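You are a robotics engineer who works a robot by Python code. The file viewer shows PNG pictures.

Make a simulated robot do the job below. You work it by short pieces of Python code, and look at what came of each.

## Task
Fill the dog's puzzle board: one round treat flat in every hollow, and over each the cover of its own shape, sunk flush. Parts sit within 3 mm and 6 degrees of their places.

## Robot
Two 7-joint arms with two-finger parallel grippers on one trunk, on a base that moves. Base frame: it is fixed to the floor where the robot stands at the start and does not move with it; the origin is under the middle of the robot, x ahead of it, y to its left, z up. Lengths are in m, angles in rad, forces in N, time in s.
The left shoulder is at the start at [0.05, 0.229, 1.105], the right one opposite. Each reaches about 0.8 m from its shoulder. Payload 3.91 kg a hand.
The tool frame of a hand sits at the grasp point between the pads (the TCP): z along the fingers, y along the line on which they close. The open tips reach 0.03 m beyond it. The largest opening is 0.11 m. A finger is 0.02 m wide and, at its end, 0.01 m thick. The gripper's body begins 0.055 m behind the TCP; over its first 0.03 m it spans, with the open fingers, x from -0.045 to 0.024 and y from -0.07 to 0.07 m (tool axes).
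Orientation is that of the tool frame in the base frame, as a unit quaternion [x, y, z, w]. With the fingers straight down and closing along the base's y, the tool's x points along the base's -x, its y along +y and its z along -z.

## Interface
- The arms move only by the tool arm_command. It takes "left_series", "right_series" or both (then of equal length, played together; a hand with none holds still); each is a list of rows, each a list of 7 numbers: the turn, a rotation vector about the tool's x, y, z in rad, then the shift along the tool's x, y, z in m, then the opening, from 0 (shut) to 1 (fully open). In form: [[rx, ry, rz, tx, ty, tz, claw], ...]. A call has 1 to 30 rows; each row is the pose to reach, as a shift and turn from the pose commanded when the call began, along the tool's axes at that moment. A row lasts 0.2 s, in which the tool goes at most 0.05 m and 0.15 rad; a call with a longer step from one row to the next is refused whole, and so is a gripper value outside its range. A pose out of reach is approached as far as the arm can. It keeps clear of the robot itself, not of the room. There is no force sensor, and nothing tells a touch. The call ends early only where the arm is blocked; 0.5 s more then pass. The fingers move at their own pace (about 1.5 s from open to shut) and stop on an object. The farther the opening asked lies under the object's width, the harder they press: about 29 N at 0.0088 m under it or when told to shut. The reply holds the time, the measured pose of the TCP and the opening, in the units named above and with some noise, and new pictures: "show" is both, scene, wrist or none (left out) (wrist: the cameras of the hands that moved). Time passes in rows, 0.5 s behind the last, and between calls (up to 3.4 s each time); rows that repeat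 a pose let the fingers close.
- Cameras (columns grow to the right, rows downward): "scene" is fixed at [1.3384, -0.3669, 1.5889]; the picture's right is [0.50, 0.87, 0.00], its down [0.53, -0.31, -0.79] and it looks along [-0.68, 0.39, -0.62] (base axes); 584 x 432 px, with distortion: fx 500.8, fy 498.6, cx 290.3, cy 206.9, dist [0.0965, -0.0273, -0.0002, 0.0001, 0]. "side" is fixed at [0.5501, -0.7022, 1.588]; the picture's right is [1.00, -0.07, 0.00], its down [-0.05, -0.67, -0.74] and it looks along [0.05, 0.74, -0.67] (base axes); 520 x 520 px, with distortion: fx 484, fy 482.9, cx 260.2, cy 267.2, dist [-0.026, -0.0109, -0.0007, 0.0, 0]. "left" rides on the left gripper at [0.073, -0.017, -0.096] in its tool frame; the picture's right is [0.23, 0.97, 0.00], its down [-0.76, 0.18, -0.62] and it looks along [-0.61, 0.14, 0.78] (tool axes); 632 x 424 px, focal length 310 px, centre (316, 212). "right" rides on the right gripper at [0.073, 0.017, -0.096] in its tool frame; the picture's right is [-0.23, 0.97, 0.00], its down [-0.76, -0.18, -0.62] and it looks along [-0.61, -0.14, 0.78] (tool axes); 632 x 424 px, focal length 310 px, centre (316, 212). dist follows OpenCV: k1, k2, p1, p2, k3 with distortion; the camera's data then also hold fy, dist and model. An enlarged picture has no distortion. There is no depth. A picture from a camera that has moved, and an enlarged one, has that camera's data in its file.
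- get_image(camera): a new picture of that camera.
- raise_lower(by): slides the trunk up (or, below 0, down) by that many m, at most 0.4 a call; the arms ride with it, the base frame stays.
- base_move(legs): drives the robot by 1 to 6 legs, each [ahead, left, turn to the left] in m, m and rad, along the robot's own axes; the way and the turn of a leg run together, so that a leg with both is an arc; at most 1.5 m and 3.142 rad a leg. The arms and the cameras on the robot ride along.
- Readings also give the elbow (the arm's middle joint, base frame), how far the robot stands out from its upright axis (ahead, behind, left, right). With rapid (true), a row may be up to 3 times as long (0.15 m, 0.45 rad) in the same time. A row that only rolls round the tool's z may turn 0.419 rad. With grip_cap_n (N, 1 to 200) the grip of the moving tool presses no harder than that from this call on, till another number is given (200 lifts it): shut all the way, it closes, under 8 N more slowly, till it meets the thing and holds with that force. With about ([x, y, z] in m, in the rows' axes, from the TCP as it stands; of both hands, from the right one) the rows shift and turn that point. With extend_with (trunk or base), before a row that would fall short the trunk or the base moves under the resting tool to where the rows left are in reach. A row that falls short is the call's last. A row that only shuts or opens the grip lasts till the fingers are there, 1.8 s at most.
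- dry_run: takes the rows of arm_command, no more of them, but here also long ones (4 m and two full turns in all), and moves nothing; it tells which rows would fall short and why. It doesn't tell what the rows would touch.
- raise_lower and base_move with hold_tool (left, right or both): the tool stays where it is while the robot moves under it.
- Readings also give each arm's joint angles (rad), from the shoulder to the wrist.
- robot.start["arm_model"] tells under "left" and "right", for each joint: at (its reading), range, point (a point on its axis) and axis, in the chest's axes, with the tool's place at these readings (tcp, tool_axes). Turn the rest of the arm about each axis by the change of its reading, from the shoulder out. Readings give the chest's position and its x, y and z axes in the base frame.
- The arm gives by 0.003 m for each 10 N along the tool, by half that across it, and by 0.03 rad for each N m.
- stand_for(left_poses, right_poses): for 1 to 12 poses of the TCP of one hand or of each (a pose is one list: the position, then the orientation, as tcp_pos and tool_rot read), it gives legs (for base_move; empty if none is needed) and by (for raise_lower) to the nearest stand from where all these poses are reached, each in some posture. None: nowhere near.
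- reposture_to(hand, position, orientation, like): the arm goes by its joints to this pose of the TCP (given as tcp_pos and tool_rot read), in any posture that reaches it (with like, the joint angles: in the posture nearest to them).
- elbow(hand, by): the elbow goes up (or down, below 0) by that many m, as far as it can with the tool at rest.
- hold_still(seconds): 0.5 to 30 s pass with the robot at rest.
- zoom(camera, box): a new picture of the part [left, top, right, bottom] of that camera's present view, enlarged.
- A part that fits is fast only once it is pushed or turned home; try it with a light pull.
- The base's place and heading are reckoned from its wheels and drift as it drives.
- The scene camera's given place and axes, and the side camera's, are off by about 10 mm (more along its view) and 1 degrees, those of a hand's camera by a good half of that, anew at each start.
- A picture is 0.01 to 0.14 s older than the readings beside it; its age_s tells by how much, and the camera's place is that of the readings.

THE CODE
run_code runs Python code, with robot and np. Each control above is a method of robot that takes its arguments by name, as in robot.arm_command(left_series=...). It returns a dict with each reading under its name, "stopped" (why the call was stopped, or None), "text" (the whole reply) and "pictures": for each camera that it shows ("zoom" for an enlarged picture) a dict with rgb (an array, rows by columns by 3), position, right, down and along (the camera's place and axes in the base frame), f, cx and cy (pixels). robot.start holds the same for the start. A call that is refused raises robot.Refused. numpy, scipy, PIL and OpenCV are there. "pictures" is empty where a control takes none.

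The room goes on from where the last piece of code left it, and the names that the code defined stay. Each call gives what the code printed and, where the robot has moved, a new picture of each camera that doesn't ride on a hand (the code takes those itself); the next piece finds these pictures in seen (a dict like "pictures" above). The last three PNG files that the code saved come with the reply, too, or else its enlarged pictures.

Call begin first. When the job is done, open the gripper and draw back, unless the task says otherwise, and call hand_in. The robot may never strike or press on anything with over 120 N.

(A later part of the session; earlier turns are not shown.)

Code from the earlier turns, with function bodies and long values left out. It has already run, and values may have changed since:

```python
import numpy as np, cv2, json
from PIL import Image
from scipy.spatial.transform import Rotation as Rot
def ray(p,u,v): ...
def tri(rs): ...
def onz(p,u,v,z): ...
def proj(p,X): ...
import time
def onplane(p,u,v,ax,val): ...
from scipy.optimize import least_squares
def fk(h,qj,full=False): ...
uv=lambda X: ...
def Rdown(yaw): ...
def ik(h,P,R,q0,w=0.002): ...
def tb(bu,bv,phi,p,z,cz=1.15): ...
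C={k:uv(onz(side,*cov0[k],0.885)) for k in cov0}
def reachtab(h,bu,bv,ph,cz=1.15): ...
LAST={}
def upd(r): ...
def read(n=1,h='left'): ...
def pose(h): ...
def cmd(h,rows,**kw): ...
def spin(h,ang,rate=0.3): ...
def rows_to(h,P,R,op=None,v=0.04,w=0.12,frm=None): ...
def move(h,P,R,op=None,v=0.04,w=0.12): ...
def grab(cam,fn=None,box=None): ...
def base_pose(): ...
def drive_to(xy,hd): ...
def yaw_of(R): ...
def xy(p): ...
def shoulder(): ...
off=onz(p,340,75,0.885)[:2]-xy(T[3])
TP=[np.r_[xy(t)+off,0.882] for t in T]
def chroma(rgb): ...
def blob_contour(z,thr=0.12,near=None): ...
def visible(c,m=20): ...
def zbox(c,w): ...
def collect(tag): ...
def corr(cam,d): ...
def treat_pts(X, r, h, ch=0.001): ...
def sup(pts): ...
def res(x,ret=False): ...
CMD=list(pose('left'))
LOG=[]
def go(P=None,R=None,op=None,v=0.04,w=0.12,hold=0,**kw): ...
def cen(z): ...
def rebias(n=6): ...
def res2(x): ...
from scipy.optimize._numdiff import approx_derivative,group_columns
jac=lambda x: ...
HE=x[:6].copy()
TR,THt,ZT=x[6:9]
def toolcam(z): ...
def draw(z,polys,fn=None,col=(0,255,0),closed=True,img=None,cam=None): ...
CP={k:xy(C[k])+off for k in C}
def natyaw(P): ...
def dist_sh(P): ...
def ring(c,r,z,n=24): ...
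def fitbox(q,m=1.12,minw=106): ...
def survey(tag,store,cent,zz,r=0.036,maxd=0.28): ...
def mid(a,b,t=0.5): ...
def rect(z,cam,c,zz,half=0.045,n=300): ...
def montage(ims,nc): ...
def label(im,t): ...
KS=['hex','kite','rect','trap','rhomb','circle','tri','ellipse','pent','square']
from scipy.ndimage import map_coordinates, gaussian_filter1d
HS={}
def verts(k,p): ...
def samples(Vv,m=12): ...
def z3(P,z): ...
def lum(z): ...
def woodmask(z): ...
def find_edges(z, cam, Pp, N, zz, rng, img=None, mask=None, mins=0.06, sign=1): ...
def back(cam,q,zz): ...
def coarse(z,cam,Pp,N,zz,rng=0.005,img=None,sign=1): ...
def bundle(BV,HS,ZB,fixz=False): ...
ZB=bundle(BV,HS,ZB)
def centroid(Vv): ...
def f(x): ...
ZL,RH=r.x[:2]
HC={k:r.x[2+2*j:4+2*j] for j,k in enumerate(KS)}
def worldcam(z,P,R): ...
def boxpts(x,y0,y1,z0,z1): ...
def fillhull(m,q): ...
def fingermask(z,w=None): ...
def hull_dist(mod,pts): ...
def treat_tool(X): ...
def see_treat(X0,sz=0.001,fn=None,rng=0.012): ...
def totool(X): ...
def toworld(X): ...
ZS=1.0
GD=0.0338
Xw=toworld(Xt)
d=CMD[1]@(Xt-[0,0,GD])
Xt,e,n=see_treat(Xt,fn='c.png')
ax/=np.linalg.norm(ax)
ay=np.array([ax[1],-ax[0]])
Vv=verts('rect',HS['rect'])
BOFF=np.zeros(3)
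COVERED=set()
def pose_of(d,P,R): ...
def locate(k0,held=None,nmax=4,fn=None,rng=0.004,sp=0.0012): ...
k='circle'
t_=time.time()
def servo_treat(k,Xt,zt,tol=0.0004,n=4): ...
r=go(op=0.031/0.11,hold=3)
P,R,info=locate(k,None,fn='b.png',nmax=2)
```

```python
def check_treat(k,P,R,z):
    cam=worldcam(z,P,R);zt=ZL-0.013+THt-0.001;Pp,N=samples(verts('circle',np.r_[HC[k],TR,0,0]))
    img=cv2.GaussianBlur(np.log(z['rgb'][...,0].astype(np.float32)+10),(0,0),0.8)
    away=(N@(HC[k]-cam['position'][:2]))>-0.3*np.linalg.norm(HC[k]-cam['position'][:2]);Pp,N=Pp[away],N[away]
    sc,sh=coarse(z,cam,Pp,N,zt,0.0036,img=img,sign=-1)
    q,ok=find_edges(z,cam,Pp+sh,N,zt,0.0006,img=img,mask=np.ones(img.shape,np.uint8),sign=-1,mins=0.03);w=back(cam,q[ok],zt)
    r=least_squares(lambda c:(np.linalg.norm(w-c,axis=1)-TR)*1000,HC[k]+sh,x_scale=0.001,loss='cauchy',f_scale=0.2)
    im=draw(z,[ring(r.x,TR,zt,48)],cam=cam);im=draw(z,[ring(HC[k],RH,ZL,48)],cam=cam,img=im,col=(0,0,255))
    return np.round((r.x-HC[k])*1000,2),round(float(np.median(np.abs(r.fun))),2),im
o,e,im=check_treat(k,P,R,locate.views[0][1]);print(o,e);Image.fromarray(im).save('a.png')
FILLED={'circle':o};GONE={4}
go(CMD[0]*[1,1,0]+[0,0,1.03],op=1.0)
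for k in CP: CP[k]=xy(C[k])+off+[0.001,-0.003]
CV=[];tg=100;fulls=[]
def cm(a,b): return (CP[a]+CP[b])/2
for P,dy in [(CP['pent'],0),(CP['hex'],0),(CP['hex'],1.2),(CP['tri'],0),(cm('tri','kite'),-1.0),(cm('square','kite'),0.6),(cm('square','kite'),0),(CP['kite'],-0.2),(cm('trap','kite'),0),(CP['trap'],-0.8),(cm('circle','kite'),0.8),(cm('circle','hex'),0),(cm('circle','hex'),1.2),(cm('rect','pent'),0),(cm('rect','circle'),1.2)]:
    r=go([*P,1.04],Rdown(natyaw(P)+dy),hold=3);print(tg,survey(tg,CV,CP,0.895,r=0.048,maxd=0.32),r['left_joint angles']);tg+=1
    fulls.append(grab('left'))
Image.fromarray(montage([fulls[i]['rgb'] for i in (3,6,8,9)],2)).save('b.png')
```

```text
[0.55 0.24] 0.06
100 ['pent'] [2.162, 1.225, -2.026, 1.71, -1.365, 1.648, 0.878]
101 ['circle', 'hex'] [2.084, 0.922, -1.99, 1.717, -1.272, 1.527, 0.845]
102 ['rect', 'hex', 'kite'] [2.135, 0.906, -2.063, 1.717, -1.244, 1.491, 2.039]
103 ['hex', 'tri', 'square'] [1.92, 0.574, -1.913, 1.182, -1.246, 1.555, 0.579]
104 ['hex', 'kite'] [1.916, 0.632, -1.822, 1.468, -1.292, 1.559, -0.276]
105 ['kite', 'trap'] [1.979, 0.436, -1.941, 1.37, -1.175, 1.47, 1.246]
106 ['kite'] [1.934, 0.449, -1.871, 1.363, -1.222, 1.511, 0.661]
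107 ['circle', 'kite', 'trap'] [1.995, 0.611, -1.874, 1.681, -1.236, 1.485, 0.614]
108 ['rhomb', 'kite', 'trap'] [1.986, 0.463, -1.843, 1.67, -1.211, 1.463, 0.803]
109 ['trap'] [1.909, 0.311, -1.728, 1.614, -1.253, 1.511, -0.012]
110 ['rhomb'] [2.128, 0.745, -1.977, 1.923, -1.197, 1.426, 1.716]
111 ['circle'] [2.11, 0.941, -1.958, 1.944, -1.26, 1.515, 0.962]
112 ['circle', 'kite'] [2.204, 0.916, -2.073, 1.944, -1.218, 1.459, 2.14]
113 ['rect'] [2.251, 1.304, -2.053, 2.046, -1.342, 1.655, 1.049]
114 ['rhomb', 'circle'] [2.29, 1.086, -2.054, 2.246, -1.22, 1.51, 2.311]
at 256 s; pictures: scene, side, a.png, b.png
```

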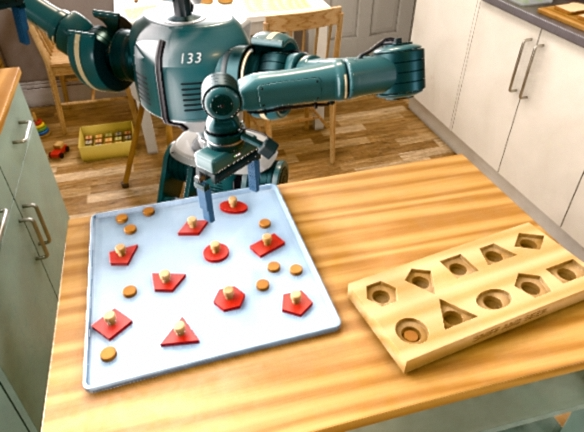

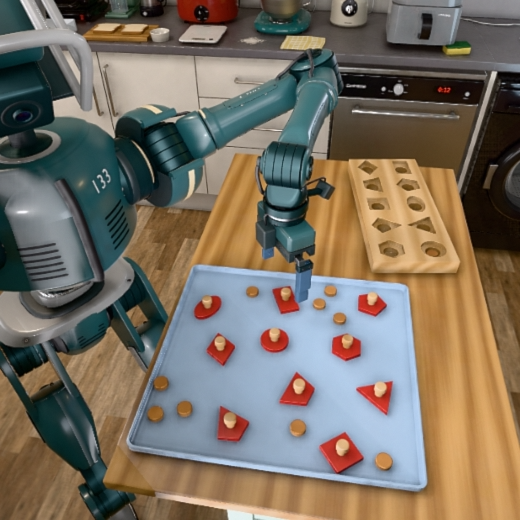

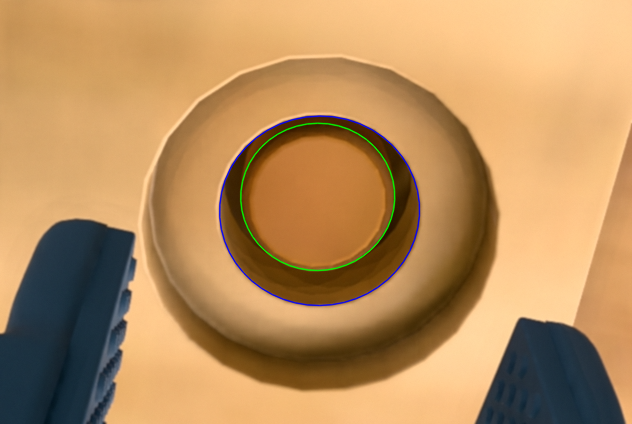

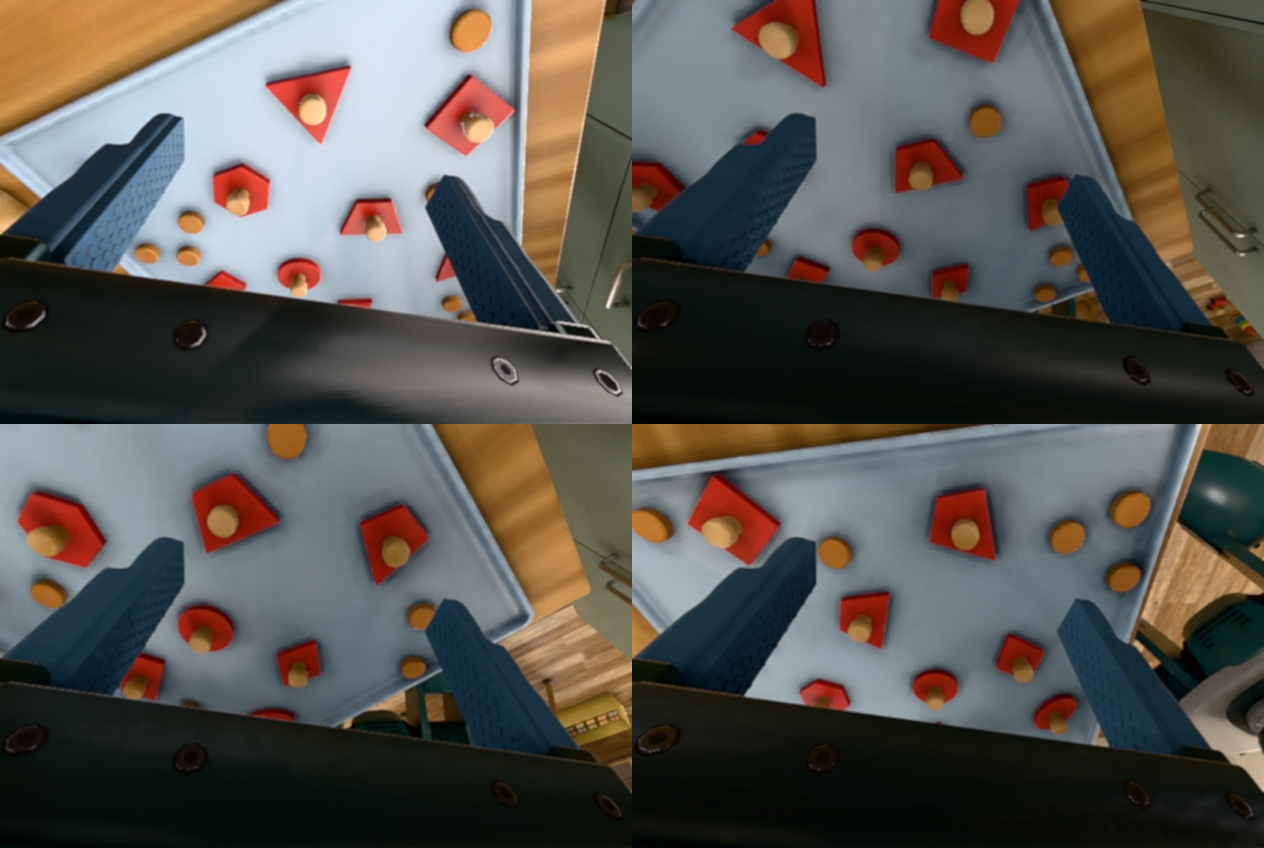

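```python
def inset(k,c):
    if k in('circle','ellipse'):
        p=HS[k].copy();p[:2]-=HC[k];p[2:4]-=c;return verts(k,p)
    A=verts(k,HS[k])-HC[k];D=np.roll(A,-1,0)-A;N=np.c_[D[:,1],-D[:,0]];N/=np.linalg.norm(N,axis=1)[:,None];o=(A*N).sum(1)-c
    Np=np.roll(N,1,0);op=np.roll(o,1)
    return np.array([np.linalg.solve(np.array([Np[i],N[i]]),[op[i],o[i]]) for i in range(len(A))])
def cover_model(k,c,h,ch=0.001): # origin: centre of the underside, as it lies in its hollow
    a=inset(k,c);return np.vstack([z3(a,0),z3(a,h-ch),z3(inset(k,c+ch),h)])
def Rz(a): return Rot.from_euler('z',a).as_matrix()
def redness(rgb):
    a=cv2.GaussianBlur(rgb.astype(np.float32),(0,0),0.8);return (a[...,0]-2*a[...,1]+a[...,2])/(a.sum(-1)+30)
def red_contour(z,near,w=None,knob=None,thr=0.2):
    m=(redness(z['rgb'])>thr).astype(np.uint8);fm=fingermask(z,w)
    n,lab,st,ce=cv2.connectedComponentsWithStats(m)
    big=[i for i in range(1,n) if st[i,4]>1200]
    i=min(big,key=lambda i:np.hypot(*(ce[i]-near)))
    k=max(cv2.findContours((lab==i).astype(np.uint8),cv2.RETR_EXTERNAL,cv2.CHAIN_APPROX_NONE)[0],key=len)[:,0]
    hd=hull_dist(k.astype(float),k.astype(float))
    k=k[(hd>-2.5)&(fm[k[:,1],k[:,0]]==0)&(k[:,0]>1)&(k[:,0]<630)&(k[:,1]>1)&(k[:,1]<422)]
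    return k[::3]+0.5,ce[i]
SYM={'hex':6,'kite':1,'rect':2,'trap':1,'rhomb':2,'circle':0,'tri':3,'ellipse':2,'pent':5,'square':4}
CT={}
for b in CV:
    k=b['k'];z=b['cam'];cam=corr(z,HE);pts,ce=red_contour(z,proj(cam,[*CP[k],0.895])[0],0.11);X=onz(cam,*ce,ZT+0.005)
    mm=((X-cam['position'])@cam['along'])/cam['f']*1000
    M0=cover_model(k,0.0012,0.009);sy=max(SYM[k],1)
    def f(p,M=None):
        M=M0 if M is None else M
        return (hull_dist(proj(cam,M@Rz(p[2]).T+[p[0],p[1],ZT]),pts)+0.4)*mm
    cand=np.arange(0,2*np.pi/sy,0.12);th=cand[np.argmin([np.mean(f([X[0],X[1],a])**2) for a in cand])]
    g=lambda p:f(p,cover_model(k,p[3],p[4]))
    gg=lambda p:np.r_[g(p),(p[4]-0.009)/0.002]
    r=least_squares(gg,[X[0],X[1],th,0.0012,0.009],x_scale=[.001,.001,.03,.001,.001],loss='soft_l1',f_scale=0.15,jac=lambda p:approx_derivative(gg,p,abs_step=[2e-5,2e-5,1e-3,2e-5,2e-5]))
    b['fit']=r.x;CT.setdefault(k,[]).append(r.x)
    print(k,b['tag'],np.round(r.x[:2],4),round(r.x[2],3),np.round(r.x[3:]*1000,2),round(np.sqrt(np.mean(r.fun**2)),2))
ims=[]
for k in CT:
    b=min([b for b in CV if b['k']==k],key=lambda b:np.linalg.norm(b['cam']['position'][:2]-CP[k]));p=b['fit'];cam=corr(b['cam'],HE)
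    im=b['cam']['rgb'].copy();q=proj(cam,cover_model(k,p[3],p[4])@Rz(p[2]).T+[p[0],p[1],ZT])-.5
    cv2.polylines(im,[cv2.convexHull(np.round(q).astype(np.int32))],True,(0,255,0),1)
    ims.append(label(im,k))
Image.fromarray(montage(ims,3)).save('a.png')
```

```text
pent 100 [ 0.8077 -0.0853] 0.474 [ 1.69 10.67] 0.36
circle 101 [ 0.6082 -0.1563] 5.29 [1.1  8.36] 0.14
hex 101 [ 0.7345 -0.1847] 0.901 [0.89 6.5 ] 0.18
rect 102 [ 0.644  -0.0555] 0.263 [1.65 9.78] 0.12
hex 102 [ 0.7369 -0.182 ] 0.898 [ 2.11 12.76] 0.31
kite 102 [ 0.6426 -0.2615] 1.751 [ 3.82 20.45] 1.81
hex 103 [ 0.7345 -0.1836] 0.9 [1.22 8.69] 0.1
tri 103 [ 0.7652 -0.2871] 1.776 [1.43 9.15] 0.1
square 103 [ 0.6826 -0.3797] 0.507 [1.22 8.7 ] 0.17
hex 104 [ 0.7352 -0.1839] 0.901 [1.02 8.3 ] 0.11
kite 104 [ 0.633  -0.2691] 3.563 [-1.75  1.  ] 2.76
kite 105 [ 0.6301 -0.2681] 3.532 [-2.88  1.  ] 2.69
trap 105 [ 0.5149 -0.3187] 1.041 [-1.33  1.  ] 2.12
kite 106 [ 0.6324 -0.2679] 3.687 [-1.99  1.  ] 2.93
circle 107 [ 0.6087 -0.1555] 4.64 [1.02 8.51] 0.11
kite 107 [ 0.6355 -0.2688] 3.7 [-0.07  9.12] 2.98
trap 107 [ 0.5229 -0.3216] 2.963 [ 3.33 17.78] 2.46
rhomb 108 [ 0.5094 -0.1651] 0.191 [0.88 8.7 ] 0.15
kite 108 [ 0.6336 -0.2747] 3.631 [ 4.1 33.8] 2.38
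trap 108 [ 0.5288 -0.3222] 2.974 [ 7.16 39.39] 2.38
trap 109 [ 0.5186 -0.3194] 3.135 [0.07 1.  ] 2.56
rhomb 110 [ 0.5097 -0.1659] 0.19 [1.23 9.66] 0.13
circle 111 [ 0.6068 -0.1555] 5.293 [0.82 8.53] 0.12
circle 112 [ 0.6067 -0.1549] 6.109 [1.38 9.19] 0.14
kite 112 [ 0.6377 -0.2584] 1.656 [ 5.61 34.33] 1.62
rect 113 [ 0.6431 -0.0548] 0.262 [1.39 9.64] 0.08
rhomb 114 [ 0.5087 -0.1635] 0.196 [1.41 9.72] 0.12
circle 114 [ 0.6071 -0.1536] 0.204 [1.32 9.02] 0.34
at 256 s; pictures: a.png
```

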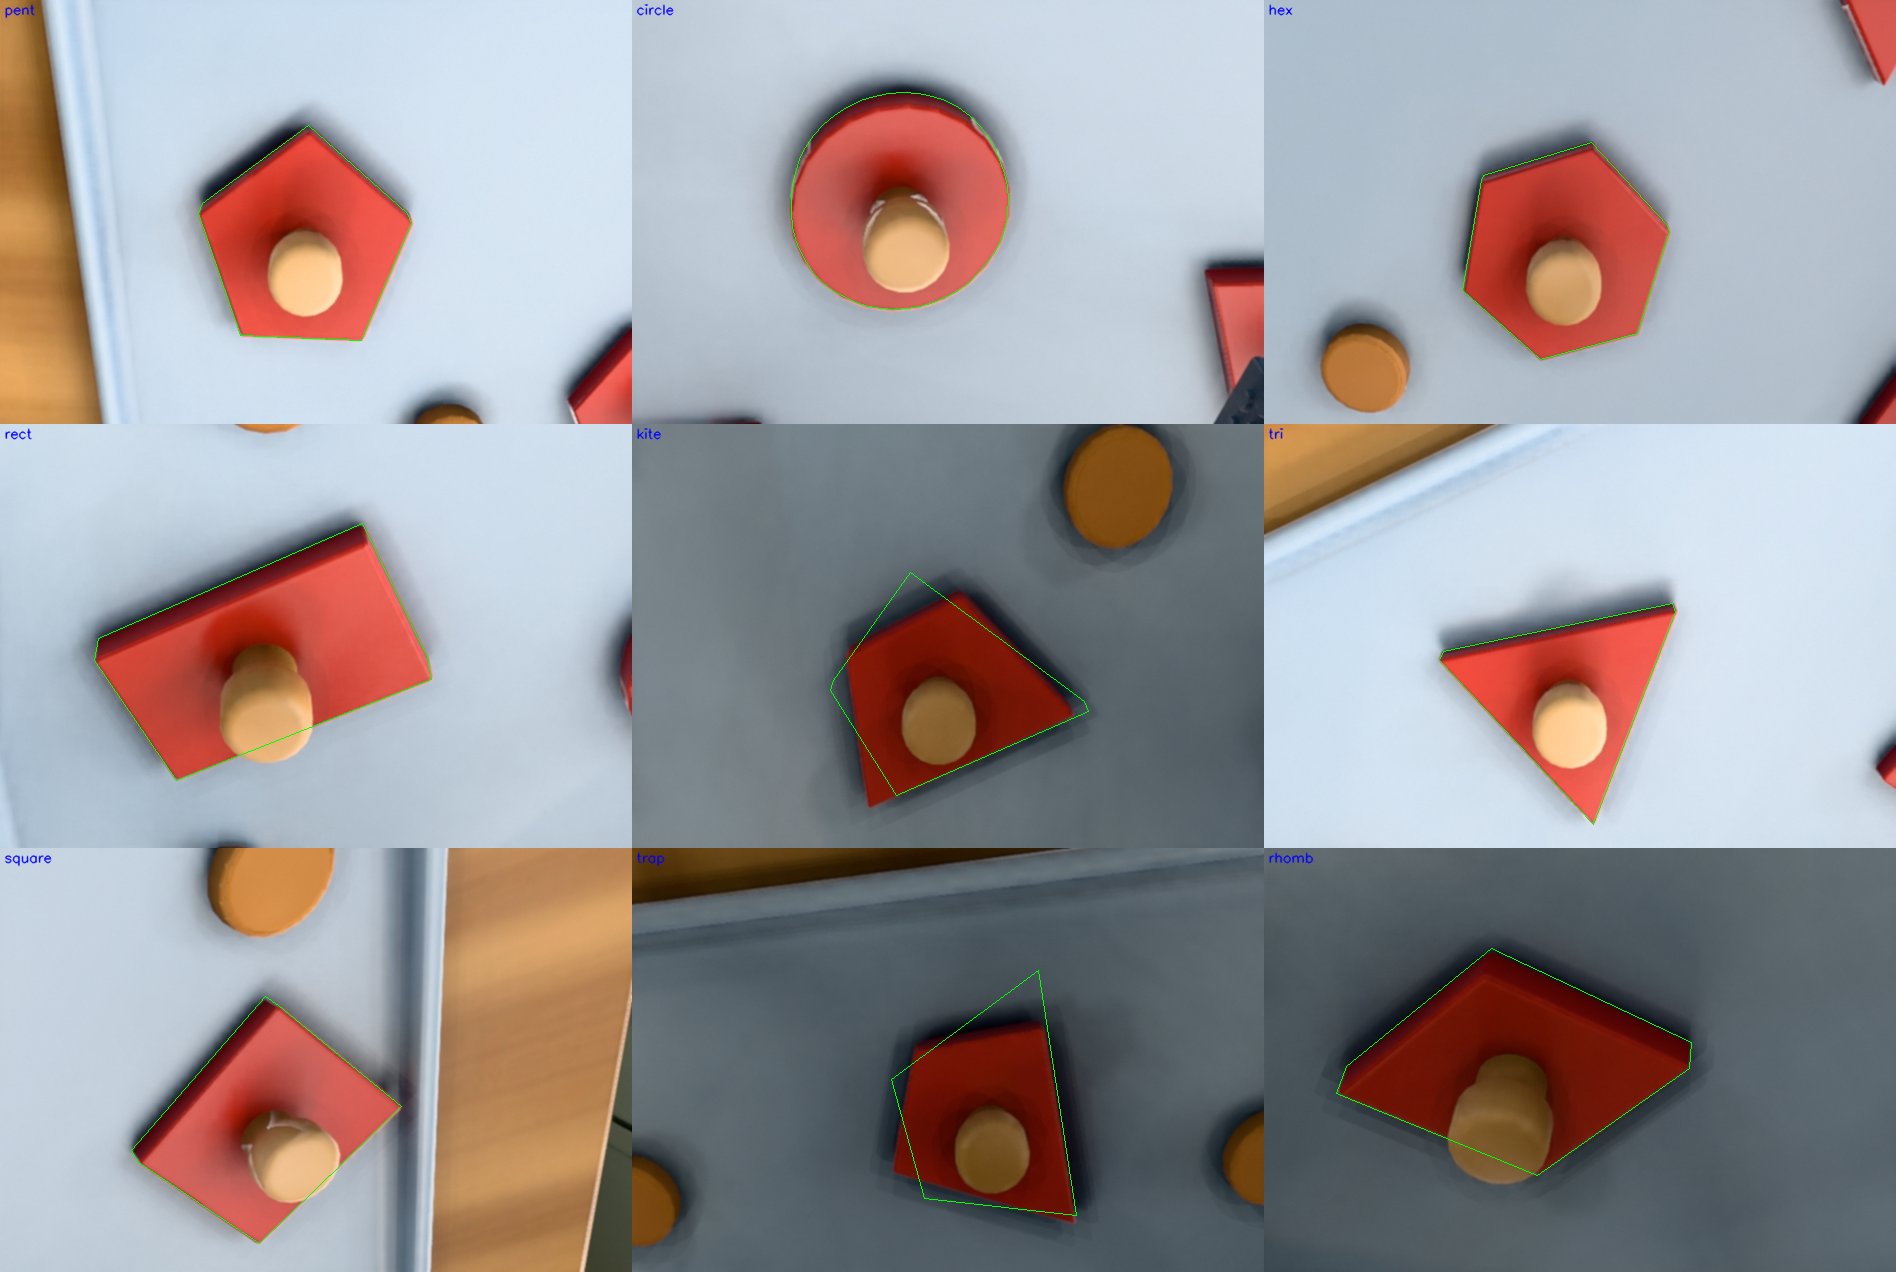

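```python
CP['kite'],CP['trap']=CP['trap'],CP['kite']
for b in CV: b['k']={'kite':'trap','trap':'kite'}.get(b['k'],b['k'])
CC,CH=0.00125,0.009;CT={}
for b in CV:
    k=b['k'];z=b['cam'];cam=corr(z,HE);pts,ce=red_contour(z,proj(cam,[*CP[k],0.895])[0],0.11);X=onz(cam,*ce,ZT+0.005)
    mm=((X-cam['position'])@cam['along'])/cam['f']*1000;M0=cover_model(k,CC,CH);sy=max(SYM[k],1)
    f=lambda p:(hull_dist(proj(cam,M0@Rz(p[2]).T+[p[0],p[1],ZT]),pts)+0.4)*mm
    cand=np.arange(0,2*np.pi/sy,0.12);th=cand[np.argmin([np.mean(f([X[0],X[1],a])**2) for a in cand])]
    r=least_squares(f,[X[0],X[1],th],x_scale=[.001,.001,.03],loss='soft_l1',f_scale=0.15,jac=lambda p:approx_derivative(f,p,abs_step=[2e-5,2e-5,1e-3]))
    b['fit']=r.x;CT.setdefault(k,[]).append(r.x)
    if k in('kite','trap'): print(k,b['tag'],np.round(r.x,4),round(np.sqrt(np.mean(r.fun**2)),2))
CPOSE={k:np.median(v,0) for k,v in CT.items()};print({k:np.round(v,4) for k,v in CPOSE.items()})
f9=corr(fulls[9],HE);f3=corr(fulls[3],HE)
TP[5]=onz(f9,492,153,ZT+.0045);TP[6]=onz(f9,435,113,ZT+.0045);TP[7]=onz(f9,498,85,ZT+.0045);TP[9]=onz(f3,470,30,ZT+.0045)
CPOSE['ellipse']=np.r_[onz(f9,424,288,ZT+.005)[:2],0];print(CPOSE['ellipse'],CP['ellipse'])
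for i,X in enumerate(TP): print(i,np.round(X,4),round(dist_sh(X),3),round(natyaw(X),2))
Image.fromarray(cv2.resize(fulls[9]['rgb'][0:300,330:632],None,fx=3,fy=3,interpolation=cv2.INTER_CUBIC)).save('a.png')
ims=[]
for b in CV:
    if (b['k'],b['tag']) in (('rhomb',114),('rect',102),('circle',107),('hex',103)):
        cam=corr(b['cam'],HE);c=b['fit'];im=b['cam']['rgb'].copy()
        for rr,h,col in((0.0065,0.009,(0,255,0)),(0.009,0.019,(255,255,0)),(0.009,0.029,(0,255,255))): draw(b['cam'],[ring(c,rr,ZT+h,36)],cam=cam,img=im,col=col)
        ims.append(im)
Image.fromarray(montage(ims,2)).save('b.png')
```

```text
trap 102 [ 0.6376 -0.2661  2.6608] 0.46
trap 104 [ 0.6357 -0.2684  2.6593] 0.34
trap 105 [ 0.6349 -0.2687  2.6611] 0.28
kite 105 [ 0.5201 -0.3189  2.0859] 0.29
trap 106 [ 0.6346 -0.2691  2.6612] 0.25
trap 107 [ 0.6356 -0.2679  2.661 ] 0.31
kite 107 [ 0.5208 -0.3177  2.0856] 0.41
trap 108 [ 0.635  -0.268   2.6621] 0.41
kite 108 [ 0.5199 -0.318   2.0859] 0.69
kite 109 [ 0.5178 -0.32    2.0777] 0.58
trap 112 [ 0.6335 -0.2675  2.6609] 0.14
{'pent': array([ 0.8075, -0.0852,  0.472 ]), 'circle': array([ 0.6071, -0.1557,  5.2916]), 'hex': array([ 0.7351, -0.184 ,  0.9005]), 'rect': array([ 0.6433, -0.055 ,  0.2627]), 'trap': array([ 0.635, -0.268,  2.661]), 'tri': array([ 0.7651, -0.287 ,  1.776 ]), 'square': array([ 0.6827, -0.3797,  0.5072]), 'kite': array([ 0.52  , -0.3184,  2.0858]), 'rhomb': array([ 0.5095, -0.1654,  0.1926])}
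[ 0.48468045 -0.06525536  0.        ] [ 0.48476992 -0.07093152]
0 [ 0.5773 -0.0275  0.8918] 0.19 2.42
1 [ 0.7341 -0.0421  0.8918] 0.331 2.7
2 [ 0.7049 -0.0755  0.8918] 0.322 2.57
3 [ 0.7365 -0.1166  0.8918] 0.371 2.52
4 [ 0.8017 -0.185   0.8918] 0.464 2.49
5 [ 0.404  -0.2305  0.8918] 0.33 1.48
6 [ 0.4455 -0.2831  0.8918] 0.381 1.6
7 [ 0.3991 -0.2884  0.8918] 0.388 1.48
8 [ 0.6236 -0.3339  0.8918] 0.472 1.98
9 [ 0.7422 -0.4008  0.8918] 0.586 2.12
at 256 s; pictures: a.png, b.png
```

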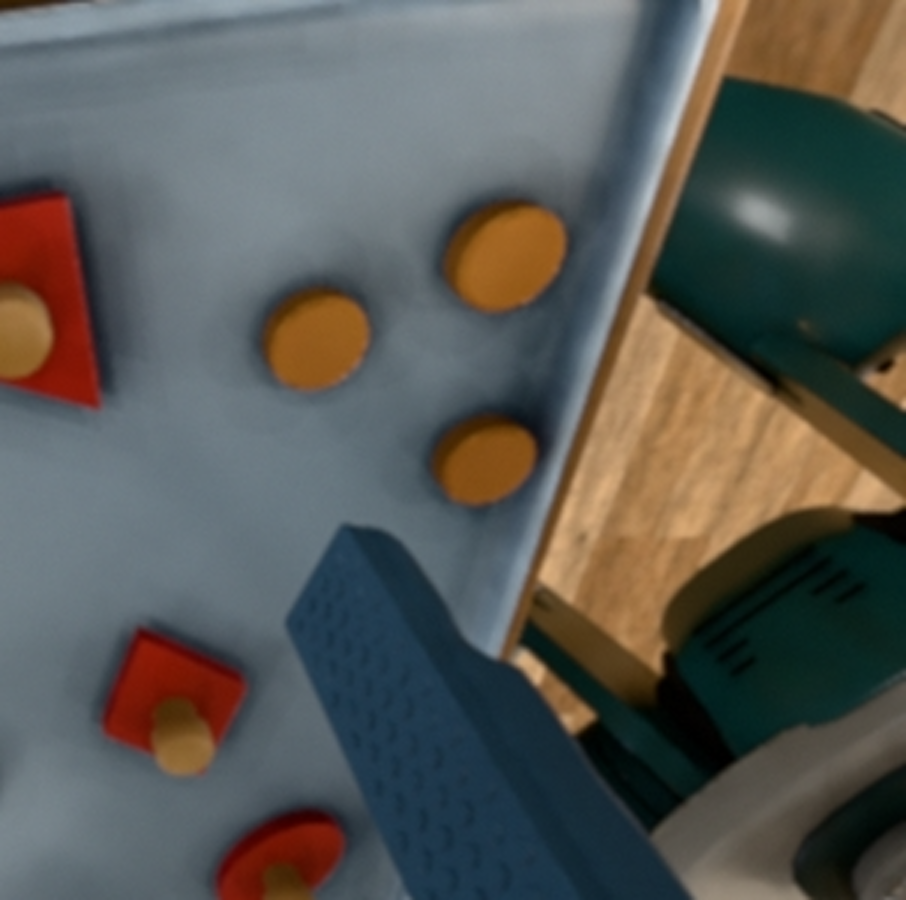

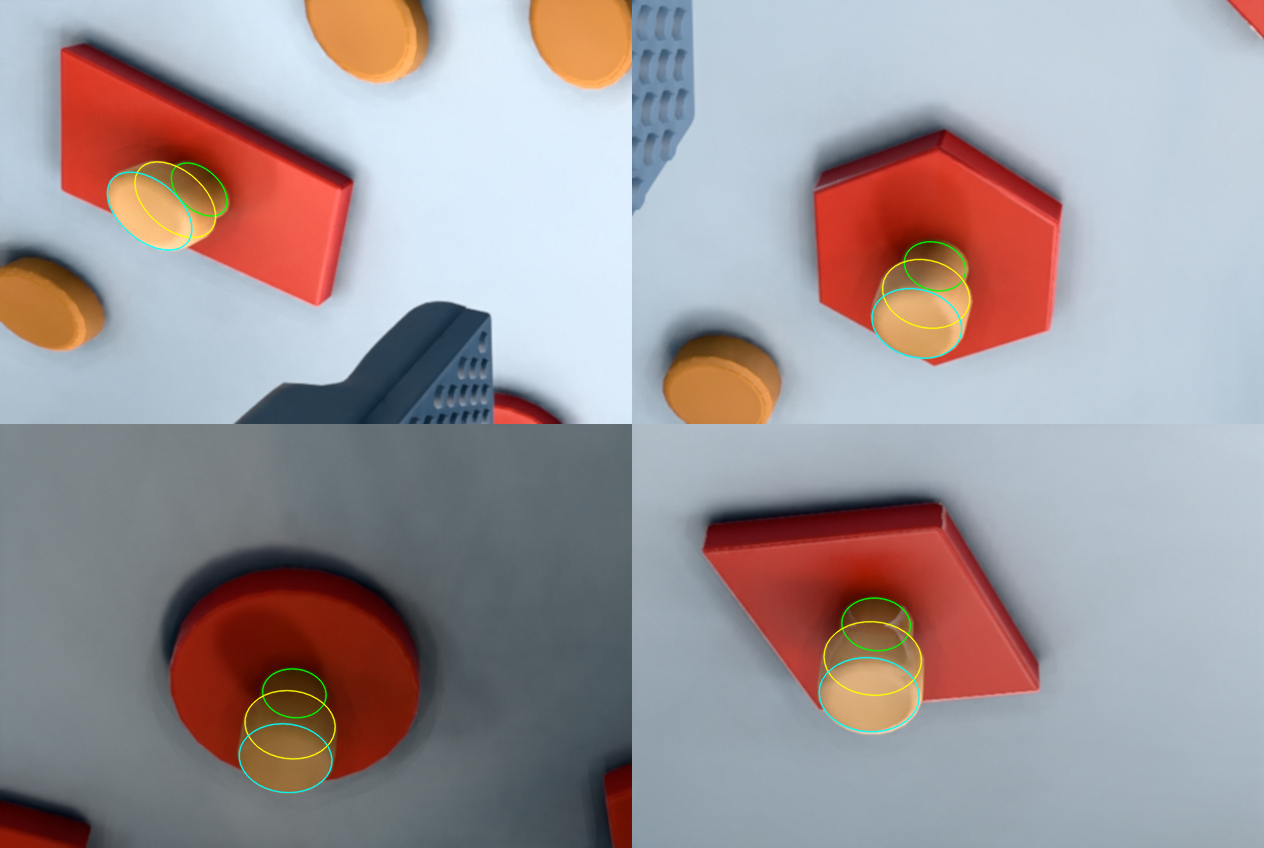

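```python
ra,rb=onz(f9,563,2,ZT+0.012)[:2],onz(f9,497,217,ZT+0.012)[:2];rd=(rb-ra)/np.linalg.norm(rb-ra);rn=np.array([rd[1],-rd[0]])
print(ra,rb,rd,[(round(float((TP[i][:2]-ra)@rn),4)) for i in(5,6,7)])
rc,rd2=onz(f3,532,20,ZT+0.012)[:2],onz(f3,524,200,ZT+0.012)[:2];e2=(rd2-rc)/np.linalg.norm(rd2-rc);rn2=np.array([e2[1],-e2[0]])
if (TP[2][:2]-rc)@rn2<0: rn2=-rn2
print((TP[9][:2]-rc)@rn2)
CGONE=set()
def clearance(X,yaw,skip,w=0.046):
    R=Rdown(yaw);g=np.array([[a,sg*b,0] for a in(-.01,0,.01) for b in(0.012,w/2,w/2+.006,w/2+.012) for sg in(1,-1)]);F=(g@R.T)[:,:2]+X[:2]
    d=[np.linalg.norm(F-TP[j][:2],axis=1).min()-TR for j in range(10) if j!=skip and j not in GONE]
    for k,p in CPOSE.items():
        if k in CGONE or k==skip: continue
        d.append(np.linalg.norm(F-p[:2],axis=1).min()-0.036 if k=='ellipse' else hull_dist((z3(inset(k,CC),0)@Rz(p[2]).T)[:,:2]+p[:2],F).min())
    d.append(((F-ra)@rn).min()-0.008);d.append(((F-rc)@rn2).min()-0.008)
    return min(d)
def best_yaw(X,skip,span=1.6):
    n=natyaw(X);ys=n+np.arange(-span,span+.01,0.1)-0.3
    sc=[min(clearance(X,y,skip),0.015)-0.0005*abs(y-n) for y in ys];y=ys[int(np.argmax(sc))];return y,clearance(X,y,skip)
class Halt(Exception): pass
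def chk(r):
    if r['bad']: raise Halt('move fell short')
    return r
def goyaw(P,yaw,**kw):
    # turn by the tracked yaw so that the wrist never goes the wrong way round
    cur=natyaw(CMD[0]);y0=cur+(yaw_of(CMD[1])-cur+np.pi+0.7)%(2*np.pi)-np.pi-0.7
    if abs(yaw-y0)>2.8: chk(go((CMD[0]+np.array(P))/2,Rdown((y0+yaw)/2),**kw))
    return chk(go(P,Rdown(yaw),**kw))
def mind_elbow():
    if LAST['left_elbow'][2]<LAST['chest position'][2]+0.02 and dist_sh(CMD[0])<0.54:
        r=upd(robot.elbow(hand='left',by=0.08));print('  elbow',r['left_elbow'],r['stopped'])
def up(z=None):
    chk(go(np.r_[CMD[0][:2],ZS if z is None else z],v=0.03))
def pick_treat(i,yaw=None):
    X=TP[i]-BOFF
    if yaw is None: yaw,cl=best_yaw(TP[i],i);print('treat',i,'yaw',round(yaw,2),'room',round(cl,4))
    up();goyaw([*X[:2],ZS],yaw,op=0.40);mind_elbow()
    zt=ZT-BOFF[2]
    chk(go([*X[:2],zt+0.056],v=0.025,hold=3))
    Xt,e,n=see_treat(totool([*X[:2],zt]));print('  hover',np.round(Xt*1000,1),round(e,2),n)
    if e>0.3 or np.hypot(*Xt[:2])>0.012 or abs(Xt[2]-0.056)>0.003: raise Halt('treat fit')
    Xw=toworld(Xt);chk(go(Xw+[0,0,GD+0.012],v=0.02));chk(go(Xw+[0,0,GD+0.0005],v=0.008,hold=3))
    for it in range(3):
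        Xt,e,n=see_treat(np.array([0,0,GD]));d=CMD[1]@(Xt-[0,0,GD]);print('  low',np.round(Xt*1000,1),round(e,2),n)
        if e>0.3 or np.abs(d).max()>0.004: raise Halt('treat fit low')
        if np.abs(d).max()<0.0008: break
        chk(go(CMD[0]+d,hold=3))
    r=go(op=0.0,hold=4,grip_cap_n=12)
    r=chk(go(CMD[0]+[0,0,0.03],v=0.015,hold=2))
    Xt,e,n=see_treat(Xt,fn='a.png');print('  held',r['left_width'],np.round(Xt*1000,1),round(e,2),n)
    if not 0.021<r['left_width']<0.026 or e>0.35 or abs(Xt[2]-GD)>0.002: raise Halt('grip')
    GONE.add(i);return Xt
def place_treat(k,Xt,dy=0.0):
    up();T_=np.r_[HC[k],ZB]-BOFF;yaw=natyaw(T_)+dy
    goyaw([*T_[:2],ZS],yaw);mind_elbow()
    chk(go(T_+[0,0,0.034+0.008],v=0.025,hold=3))
    P,R,info=locate(k,treat_tool(Xt));e=np.r_[HC[k]-(P+R@Xt)[:2],ZB+0.002-(P+R@np.array([0,0,0.03]))[2]];print('  over',k,np.round(e*1000,1),info)
    if info['med']>0.12 or info['n']<40: raise Halt('board fit')
    chk(go(CMD[0]+e,v=0.008,hold=3))
    if not servo_treat(k,Xt,ZB+0.0015,tol=0.0005,n=5): raise Halt('servo')
    if not 0.021<LAST['left_width']<0.026: raise Halt('lost')
    go(op=0.031/0.11,hold=3);chk(go(CMD[0]+[0,0,0.03],v=0.02));go(op=0.42,hold=3)
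    P,R,info=locate(k,None,nmax=2);o,e,im=check_treat(k,P,R,locate.views[0][1]);print('  placed',k,o,e);FILLED[k]=o
    return label(im,k)
ims=[]
for i,k in((3,'tri'),(1,'ellipse')):
    Xt=pick_treat(i);ims.append(place_treat(k,Xt))
Image.fromarray(montage(ims,2)).save('b.png')
```

```text
[ 0.36459367 -0.3306152 ] [ 0.40348362 -0.16114948] [0.22367153 0.97466458] [0.016, 0.0682, 0.0242]
0.034723148597430996
treat 3 yaw 1.52 room 0.0144
  hover [-0.2  1.  57.1] 0.06 315
  low [ 0.2  0.  34.4] 0.07 354
  held 0.0235 [-0.4  0.2 35.3] 0.09 189
  over tri [  0.6   0.1 -11.3] {'n': 161, 'med': 0.055, 'ks': ['tri', 'ellipse', 'circle', 'kite'], 'd': array([-0.3, -0. ,  1.3,  2.4, -1.3, -4.6])}
  err [-0.75 -0.48 -0.5 ] {'n': 207, 'med': 0.061, 'ks': ['tri', 'ellipse', 'circle', 'square'], 'd': array([ 0.4,  0.5,  1.3,  1.7, -1.2, -3.8])}
  err [-0.21  0.4   0.55] {'n': 202, 'med': 0.054, 'ks': ['tri', 'ellipse', 'circle', 'square'], 'd': array([ 0.6,  0. ,  0.7,  2.4, -1.3, -4.3])}
  placed tri [1.06 0.34] 0.14
treat 1 yaw 3.5 room 0.0168
  elbow [0.6968, 0.2574, 1.1935] None
  hover [-0.2 -1.3 56. ] 0.06 317
  low [ 0.6  0.7 34.9] 0.08 354
  low [-0.1 -0.  33.9] 0.07 356
  held 0.0235 [ 1.  -0.4 30.8] 2.96 195
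Traceback (most recent call last):
  File "code36", line 66, in <module>
    Xt=pick_treat(i);ims.append(place_treat(k,Xt))
  File "code36", line 50, in pick_treat
    if not 0.021<r['left_width']<0.026 or e>0.35 or abs(Xt[2]-GD)>0.002: raise Halt('grip')
                                                                         ^^^^^^^^^^^^^^^^^^
Halt: grip
at 289 s; pictures: scene, side, a.png
```

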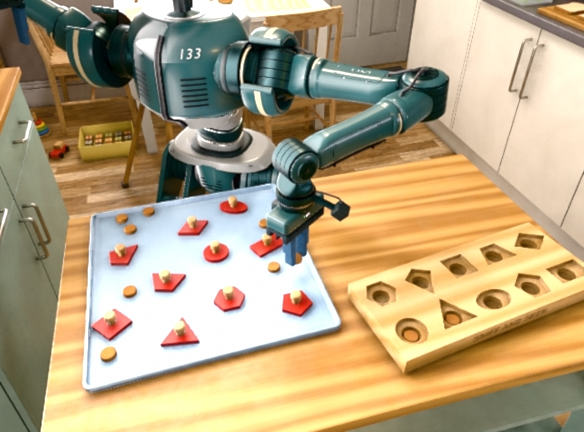

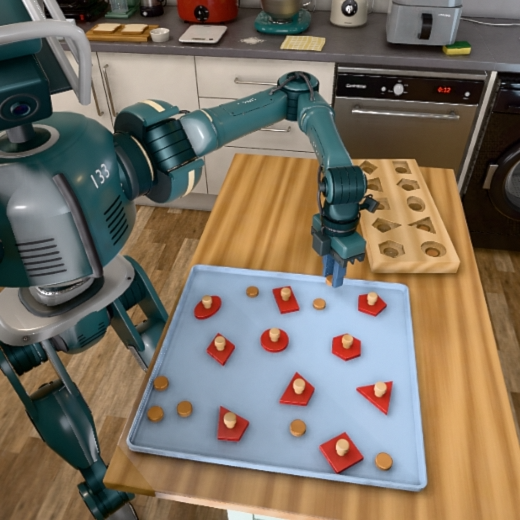

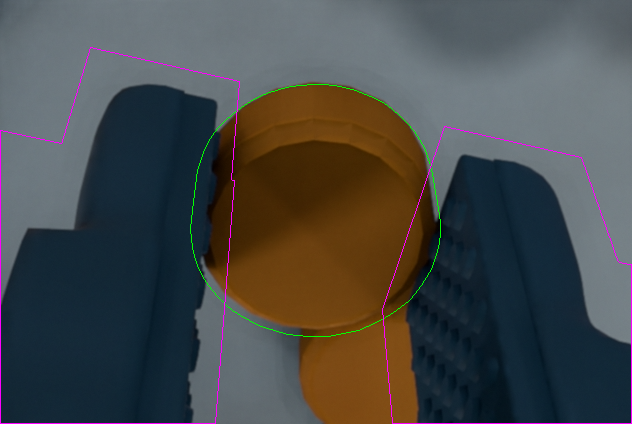

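```python
def held_treat(X0,fn=None):
    tc=toolcam({'f':309.6,'cx':316.,'cy':212.})
    z=grab('left',None,zbox(proj(tc,X0-[0,0,THt/2])[0],150));tc=toolcam(z);fm=fingermask(z)
    c=cv2.GaussianBlur(chroma(z['rgb']),(0,0),1.0);a=z['rgb'].astype(float)
    m=((c>0.12)&((a[...,1]-a[...,2])/(a.sum(-1)+30)>0.04)).astype(np.uint8)
    k=np.vstack([c[:,0] for c in cv2.findContours(m,cv2.RETR_EXTERNAL,cv2.CHAIN_APPROX_NONE)[0]])
    k=k[(fm[k[:,1],k[:,0]]==0)][::2]+0.5;mm=0.15/z['f']
    k=k[np.abs(hull_dist(proj(tc,treat_tool(X0)),k))*mm<0.0018]
    f=lambda X:np.r_[(hull_dist(proj(tc,treat_tool(X)),k)+0.4)*mm/0.0002,(X[2]-X0[2])/0.00005]
    r=least_squares(f,X0,x_scale=0.001,loss='soft_l1',jac=lambda X:approx_derivative(f,X,abs_step=2e-5))
    if fn:
        im=z['rgb'].copy();q=proj(tc,treat_tool(r.x))-.5;cv2.polylines(im,[cv2.convexHull(np.round(q).astype(np.int32))],True,(0,255,0),1);Image.fromarray(im).save(fn)
    return r.x,np.median(np.abs(r.fun[:-1]))*0.2,len(k)
def pick_treat(i,yaw=None,op=0.40):
    X=TP[i]-BOFF
    if yaw is None: yaw,cl=best_yaw(TP[i],i);print('treat',i,'yaw',round(yaw,2),'room',round(cl,4))
    up();goyaw([*X[:2],ZS],yaw,op=op);mind_elbow()
    zt=ZT-BOFF[2]
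    chk(go([*X[:2],zt+0.056],v=0.025,hold=3))
    Xt,e,n=see_treat(totool([*X[:2],zt]));print('  hover',np.round(Xt*1000,1),round(e,2),n)
    if e>0.3 or np.hypot(*Xt[:2])>0.012 or abs(Xt[2]-0.056)>0.003: raise Halt('treat fit')
    Xw=toworld(Xt);chk(go(Xw+[0,0,GD+0.012],v=0.02));chk(go(Xw+[0,0,GD],v=0.008,hold=3))
    for it in range(4):
        Xt,e,n=see_treat(np.array([0,0,GD]));d=CMD[1]@(Xt-[0,0,GD]);print('  low',np.round(Xt*1000,1),round(e,2),n)
        if e>0.3 or np.abs(d).max()>0.004: raise Halt('treat fit low')
        if np.abs(d).max()<0.0008 or it==3: break
        chk(go(CMD[0]+d,hold=3))
    r=go(op=0.0,hold=4,grip_cap_n=12)
    r=chk(go(CMD[0]+[0,0,0.03],v=0.015,hold=2))
    Xt,e,n=held_treat(Xt*[1,0,1],fn='a.png');print('  held',r['left_width'],np.round(Xt*1000,1),round(e,2),n)
    if not 0.021<r['left_width']<0.026 or e>0.25 or n<90: raise Halt('grip')
    GONE.add(i);return Xt
Xt,e,n=held_treat(np.array([-0.0001,0,0.0339]),'a.png');print(Xt,e,n);GONE.add(1)
ims.append(place_treat('ellipse',Xt))
for i,k in((2,'rhomb'),(8,'trap')):
    Xt=pick_treat(i);ims.append(place_treat(k,Xt))
Image.fromarray(montage(ims,2)).save('b.png')
```

```text
[-6.40387258e-04  3.58209962e-05  3.45686069e-02] 0.10621272117534111 158
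  over ellipse [  0.4  -0.3 -10.7] {'n': 138, 'med': 0.075, 'ks': ['ellipse', 'pent', 'tri', 'square'], 'd': array([ 0.1,  0.5,  0.7, -1.7, -1.8, -2. ])}
  err [-0.57  0.69 -0.32] {'n': 135, 'med': 0.068, 'ks': ['ellipse', 'pent', 'tri', 'square'], 'd': array([ 0.7, -0.2,  0.6, -1.6, -2.6, -2.1])}
  err [ 0.29  0.12 -0.36] {'n': 136, 'med': 0.071, 'ks': ['ellipse', 'pent', 'tri', 'square'], 'd': array([ 0.4, -0.3,  0.9, -1.7, -3. , -1.8])}
  placed ellipse [1.02 0.22] 0.18
treat 2 yaw 2.67 room 0.0159
  hover [-0.9 -0.2 57.1] 0.07 315
  low [-0.5 -0.2 34. ] 0.08 354
  held 0.0237 [-0.9  0.2 34.5] 0.06 191
  over rhomb [  1.    2.6 -10.4] {'n': 150, 'med': 0.053, 'ks': ['rhomb', 'trap', 'rect', 'pent'], 'd': array([-0.5, -2.1,  0.4,  3. , -2.3, -2. ])}
  err [-0.03 -0.65 -0.28] {'n': 141, 'med': 0.061, 'ks': ['rhomb', 'trap', 'rect', 'pent'], 'd': array([-0.4, -1.4,  0.2,  2.7, -2.2, -2.9])}
  err [-0.78 -0.33 -0.24] {'n': 140, 'med': 0.056, 'ks': ['rhomb', 'trap', 'rect', 'pent'], 'd': array([ 0.3, -1.1,  0.4,  2.7, -2.4, -2.4])}
  err [ 0.62  0.01 -0.2 ] {'n': 142, 'med': 0.056, 'ks': ['rhomb', 'trap', 'rect', 'pent'], 'd': array([-0.3, -1.1,  0.6,  2.5, -2.6, -2.3])}
  err [-0.83 -0.19 -0.18] {'n': 139, 'med': 0.061, 'ks': ['rhomb', 'trap', 'rect', 'pent'], 'd': array([ 0.6, -0.9,  0.8,  2.2, -2.3, -2.6])}
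  err [0.66 0.14 0.04] {'n': 150, 'med': 0.062, 'ks': ['rhomb', 'trap', 'pent', 'ellipse'], 'd': array([-0.1, -1. ,  0.7,  1.3, -3.4, -1.7])}
Traceback (most recent call last):
  File "code37", line 37, in <module>
    Xt=pick_treat(i);ims.append(place_treat(k,Xt))
                                ~~~~~~~~~~~^^^^^^
  File "code36", line 59, in place_treat
    if not servo_treat(k,Xt,ZB+0.0015,tol=0.0005,n=5): raise Halt('servo')
                                                       ^^^^^^^^^^^^^^^^^^^
Halt: servo
at 319 s; pictures: scene, side, a.png
```

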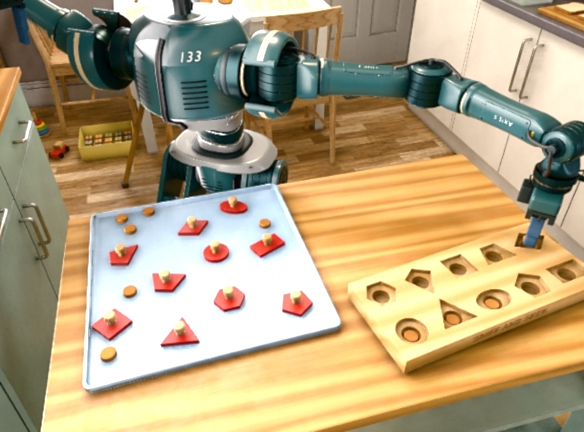

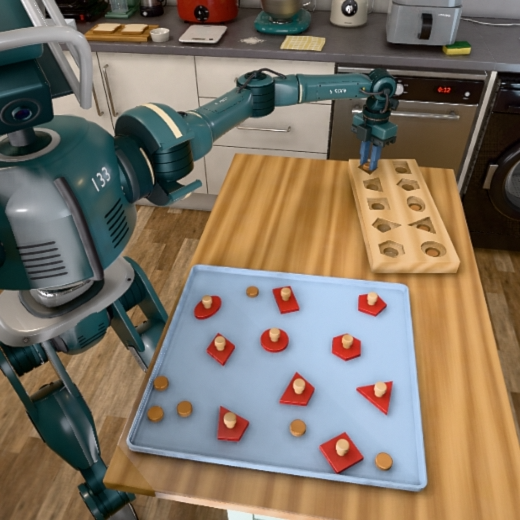

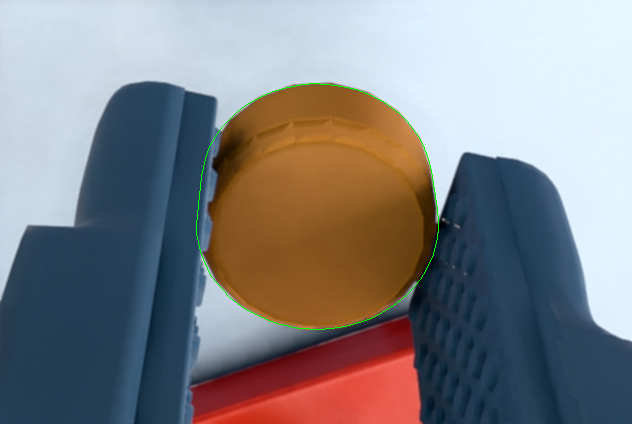

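```python
def servo_treat(k,Xt,zt,tol=0.0005,n=6):
    for it in range(n):
        P,R,info=locate(k,treat_tool(Xt));e=np.r_[HC[k]-(P+R@Xt)[:2],zt-(P+R@np.array([0,0,0.03]))[2]]
        print('  err',np.round(e*1000,2),info['n'],info['med'],info['d'])
        if np.hypot(*e[:2])<tol+0.0001*it and abs(e[2])<0.0008: return True
        go(CMD[0]+e*np.where(np.abs(e)<0.0012,0.55,0.8),v=0.01,hold=3)
    return False
def release_treat(k):
    if not 0.021<LAST['left_width']<0.026: raise Halt('lost')
    go(op=0.031/0.11,hold=3);chk(go(CMD[0]+[0,0,0.03],v=0.02));go(op=0.42,hold=3)
    P,R,info=locate(k,None,nmax=2);o,e,im=check_treat(k,P,R,locate.views[0][1]);print('  placed',k,o,e);FILLED[k]=o
    return label(im,k)
assert servo_treat('rhomb',Xt,ZB+0.0015)
ims.append(release_treat('rhomb'))
for i,k in((8,'trap'),(6,'square')):
    Xt=pick_treat(i);ims.append(place_treat(k,Xt))
Image.fromarray(montage(ims,3)).save('b.png')
```

```text
err [ 0.47  0.22 -0.19] 141 0.06 [-0.6 -1.3  0.9  2.8 -2.  -2.6]
  err [-0.93 -0.05 -0.09] 141 0.058 [ 0.5 -1.1  0.9  2.4 -3.  -2.5]
  err [-0.14  0.32  0.62] 148 0.085 [ 0.3 -1.4  0.3  1.  -3.  -1.9]
  placed rhomb [0.93 0.88] 0.14
treat 8 yaw 1.98 room 0.0159
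  elbow [0.6905, -0.0448, 1.2485] None
  hover [-1.2  0.4 57.2] 0.07 314
  low [ 0.5  0.4 34.4] 0.06 356
  held 0.0234 [ 0.2  0.2 35. ] 0.07 189
  elbow [0.6111, 0.3459, 1.2055] None
  over trap [ 0.1  1.4 -9.9] {'n': 154, 'med': 0.064, 'ks': ['trap', 'rhomb', 'square', 'ellipse'], 'd': array([-0.4, -1.3, -0.1,  0.5, -3. , -4.8])}
  err [-0.39 -0.11 -1.2 ] 140 0.06 [-0.  -1.2  0.6  1.2 -2.8 -4.7]
  err [-0.38 -0.17 -0.23] 140 0.084 [ 0.2 -1.1  0.6  1.3 -2.3 -4.8]
  placed trap [1.15 0.85] 0.17
treat 6 yaw 0.7 room 0.0166
  elbow [0.6652, -0.0835, 1.2313] None
  hover [ 0.2  2.5 57.3] 0.06 314
  low [-0.8  0.2 33.8] 0.08 354
  held 0.0237 [-1.4  0.  34.9] 0.06 191
  elbow [0.6276, 0.3357, 1.1954] None
  over square [  1.4   0.2 -10. ] {'n': 201, 'med': 0.054, 'ks': ['square', 'kite', 'trap', 'hex'], 'd': array([-0.1,  0.2,  0. , -2.4, -2. , -3. ])}
  err [ 0.17  0.5  -1.17] 188 0.064 [-0.3 -0.3  0.7 -2.  -2.1 -2.4]
  err [ 0.16  0.62 -1.26] 192 0.07 [-0.3 -0.7  1.4 -2.  -1.8 -2.6]
  err [0.08 0.45 0.49] 175 0.06 [-0.3 -0.9  0.7 -2.2  0.5 -2. ]
  placed square [ 0.22 -0.12] 0.06
at 379 s; pictures: scene, side, a.png, b.png
```

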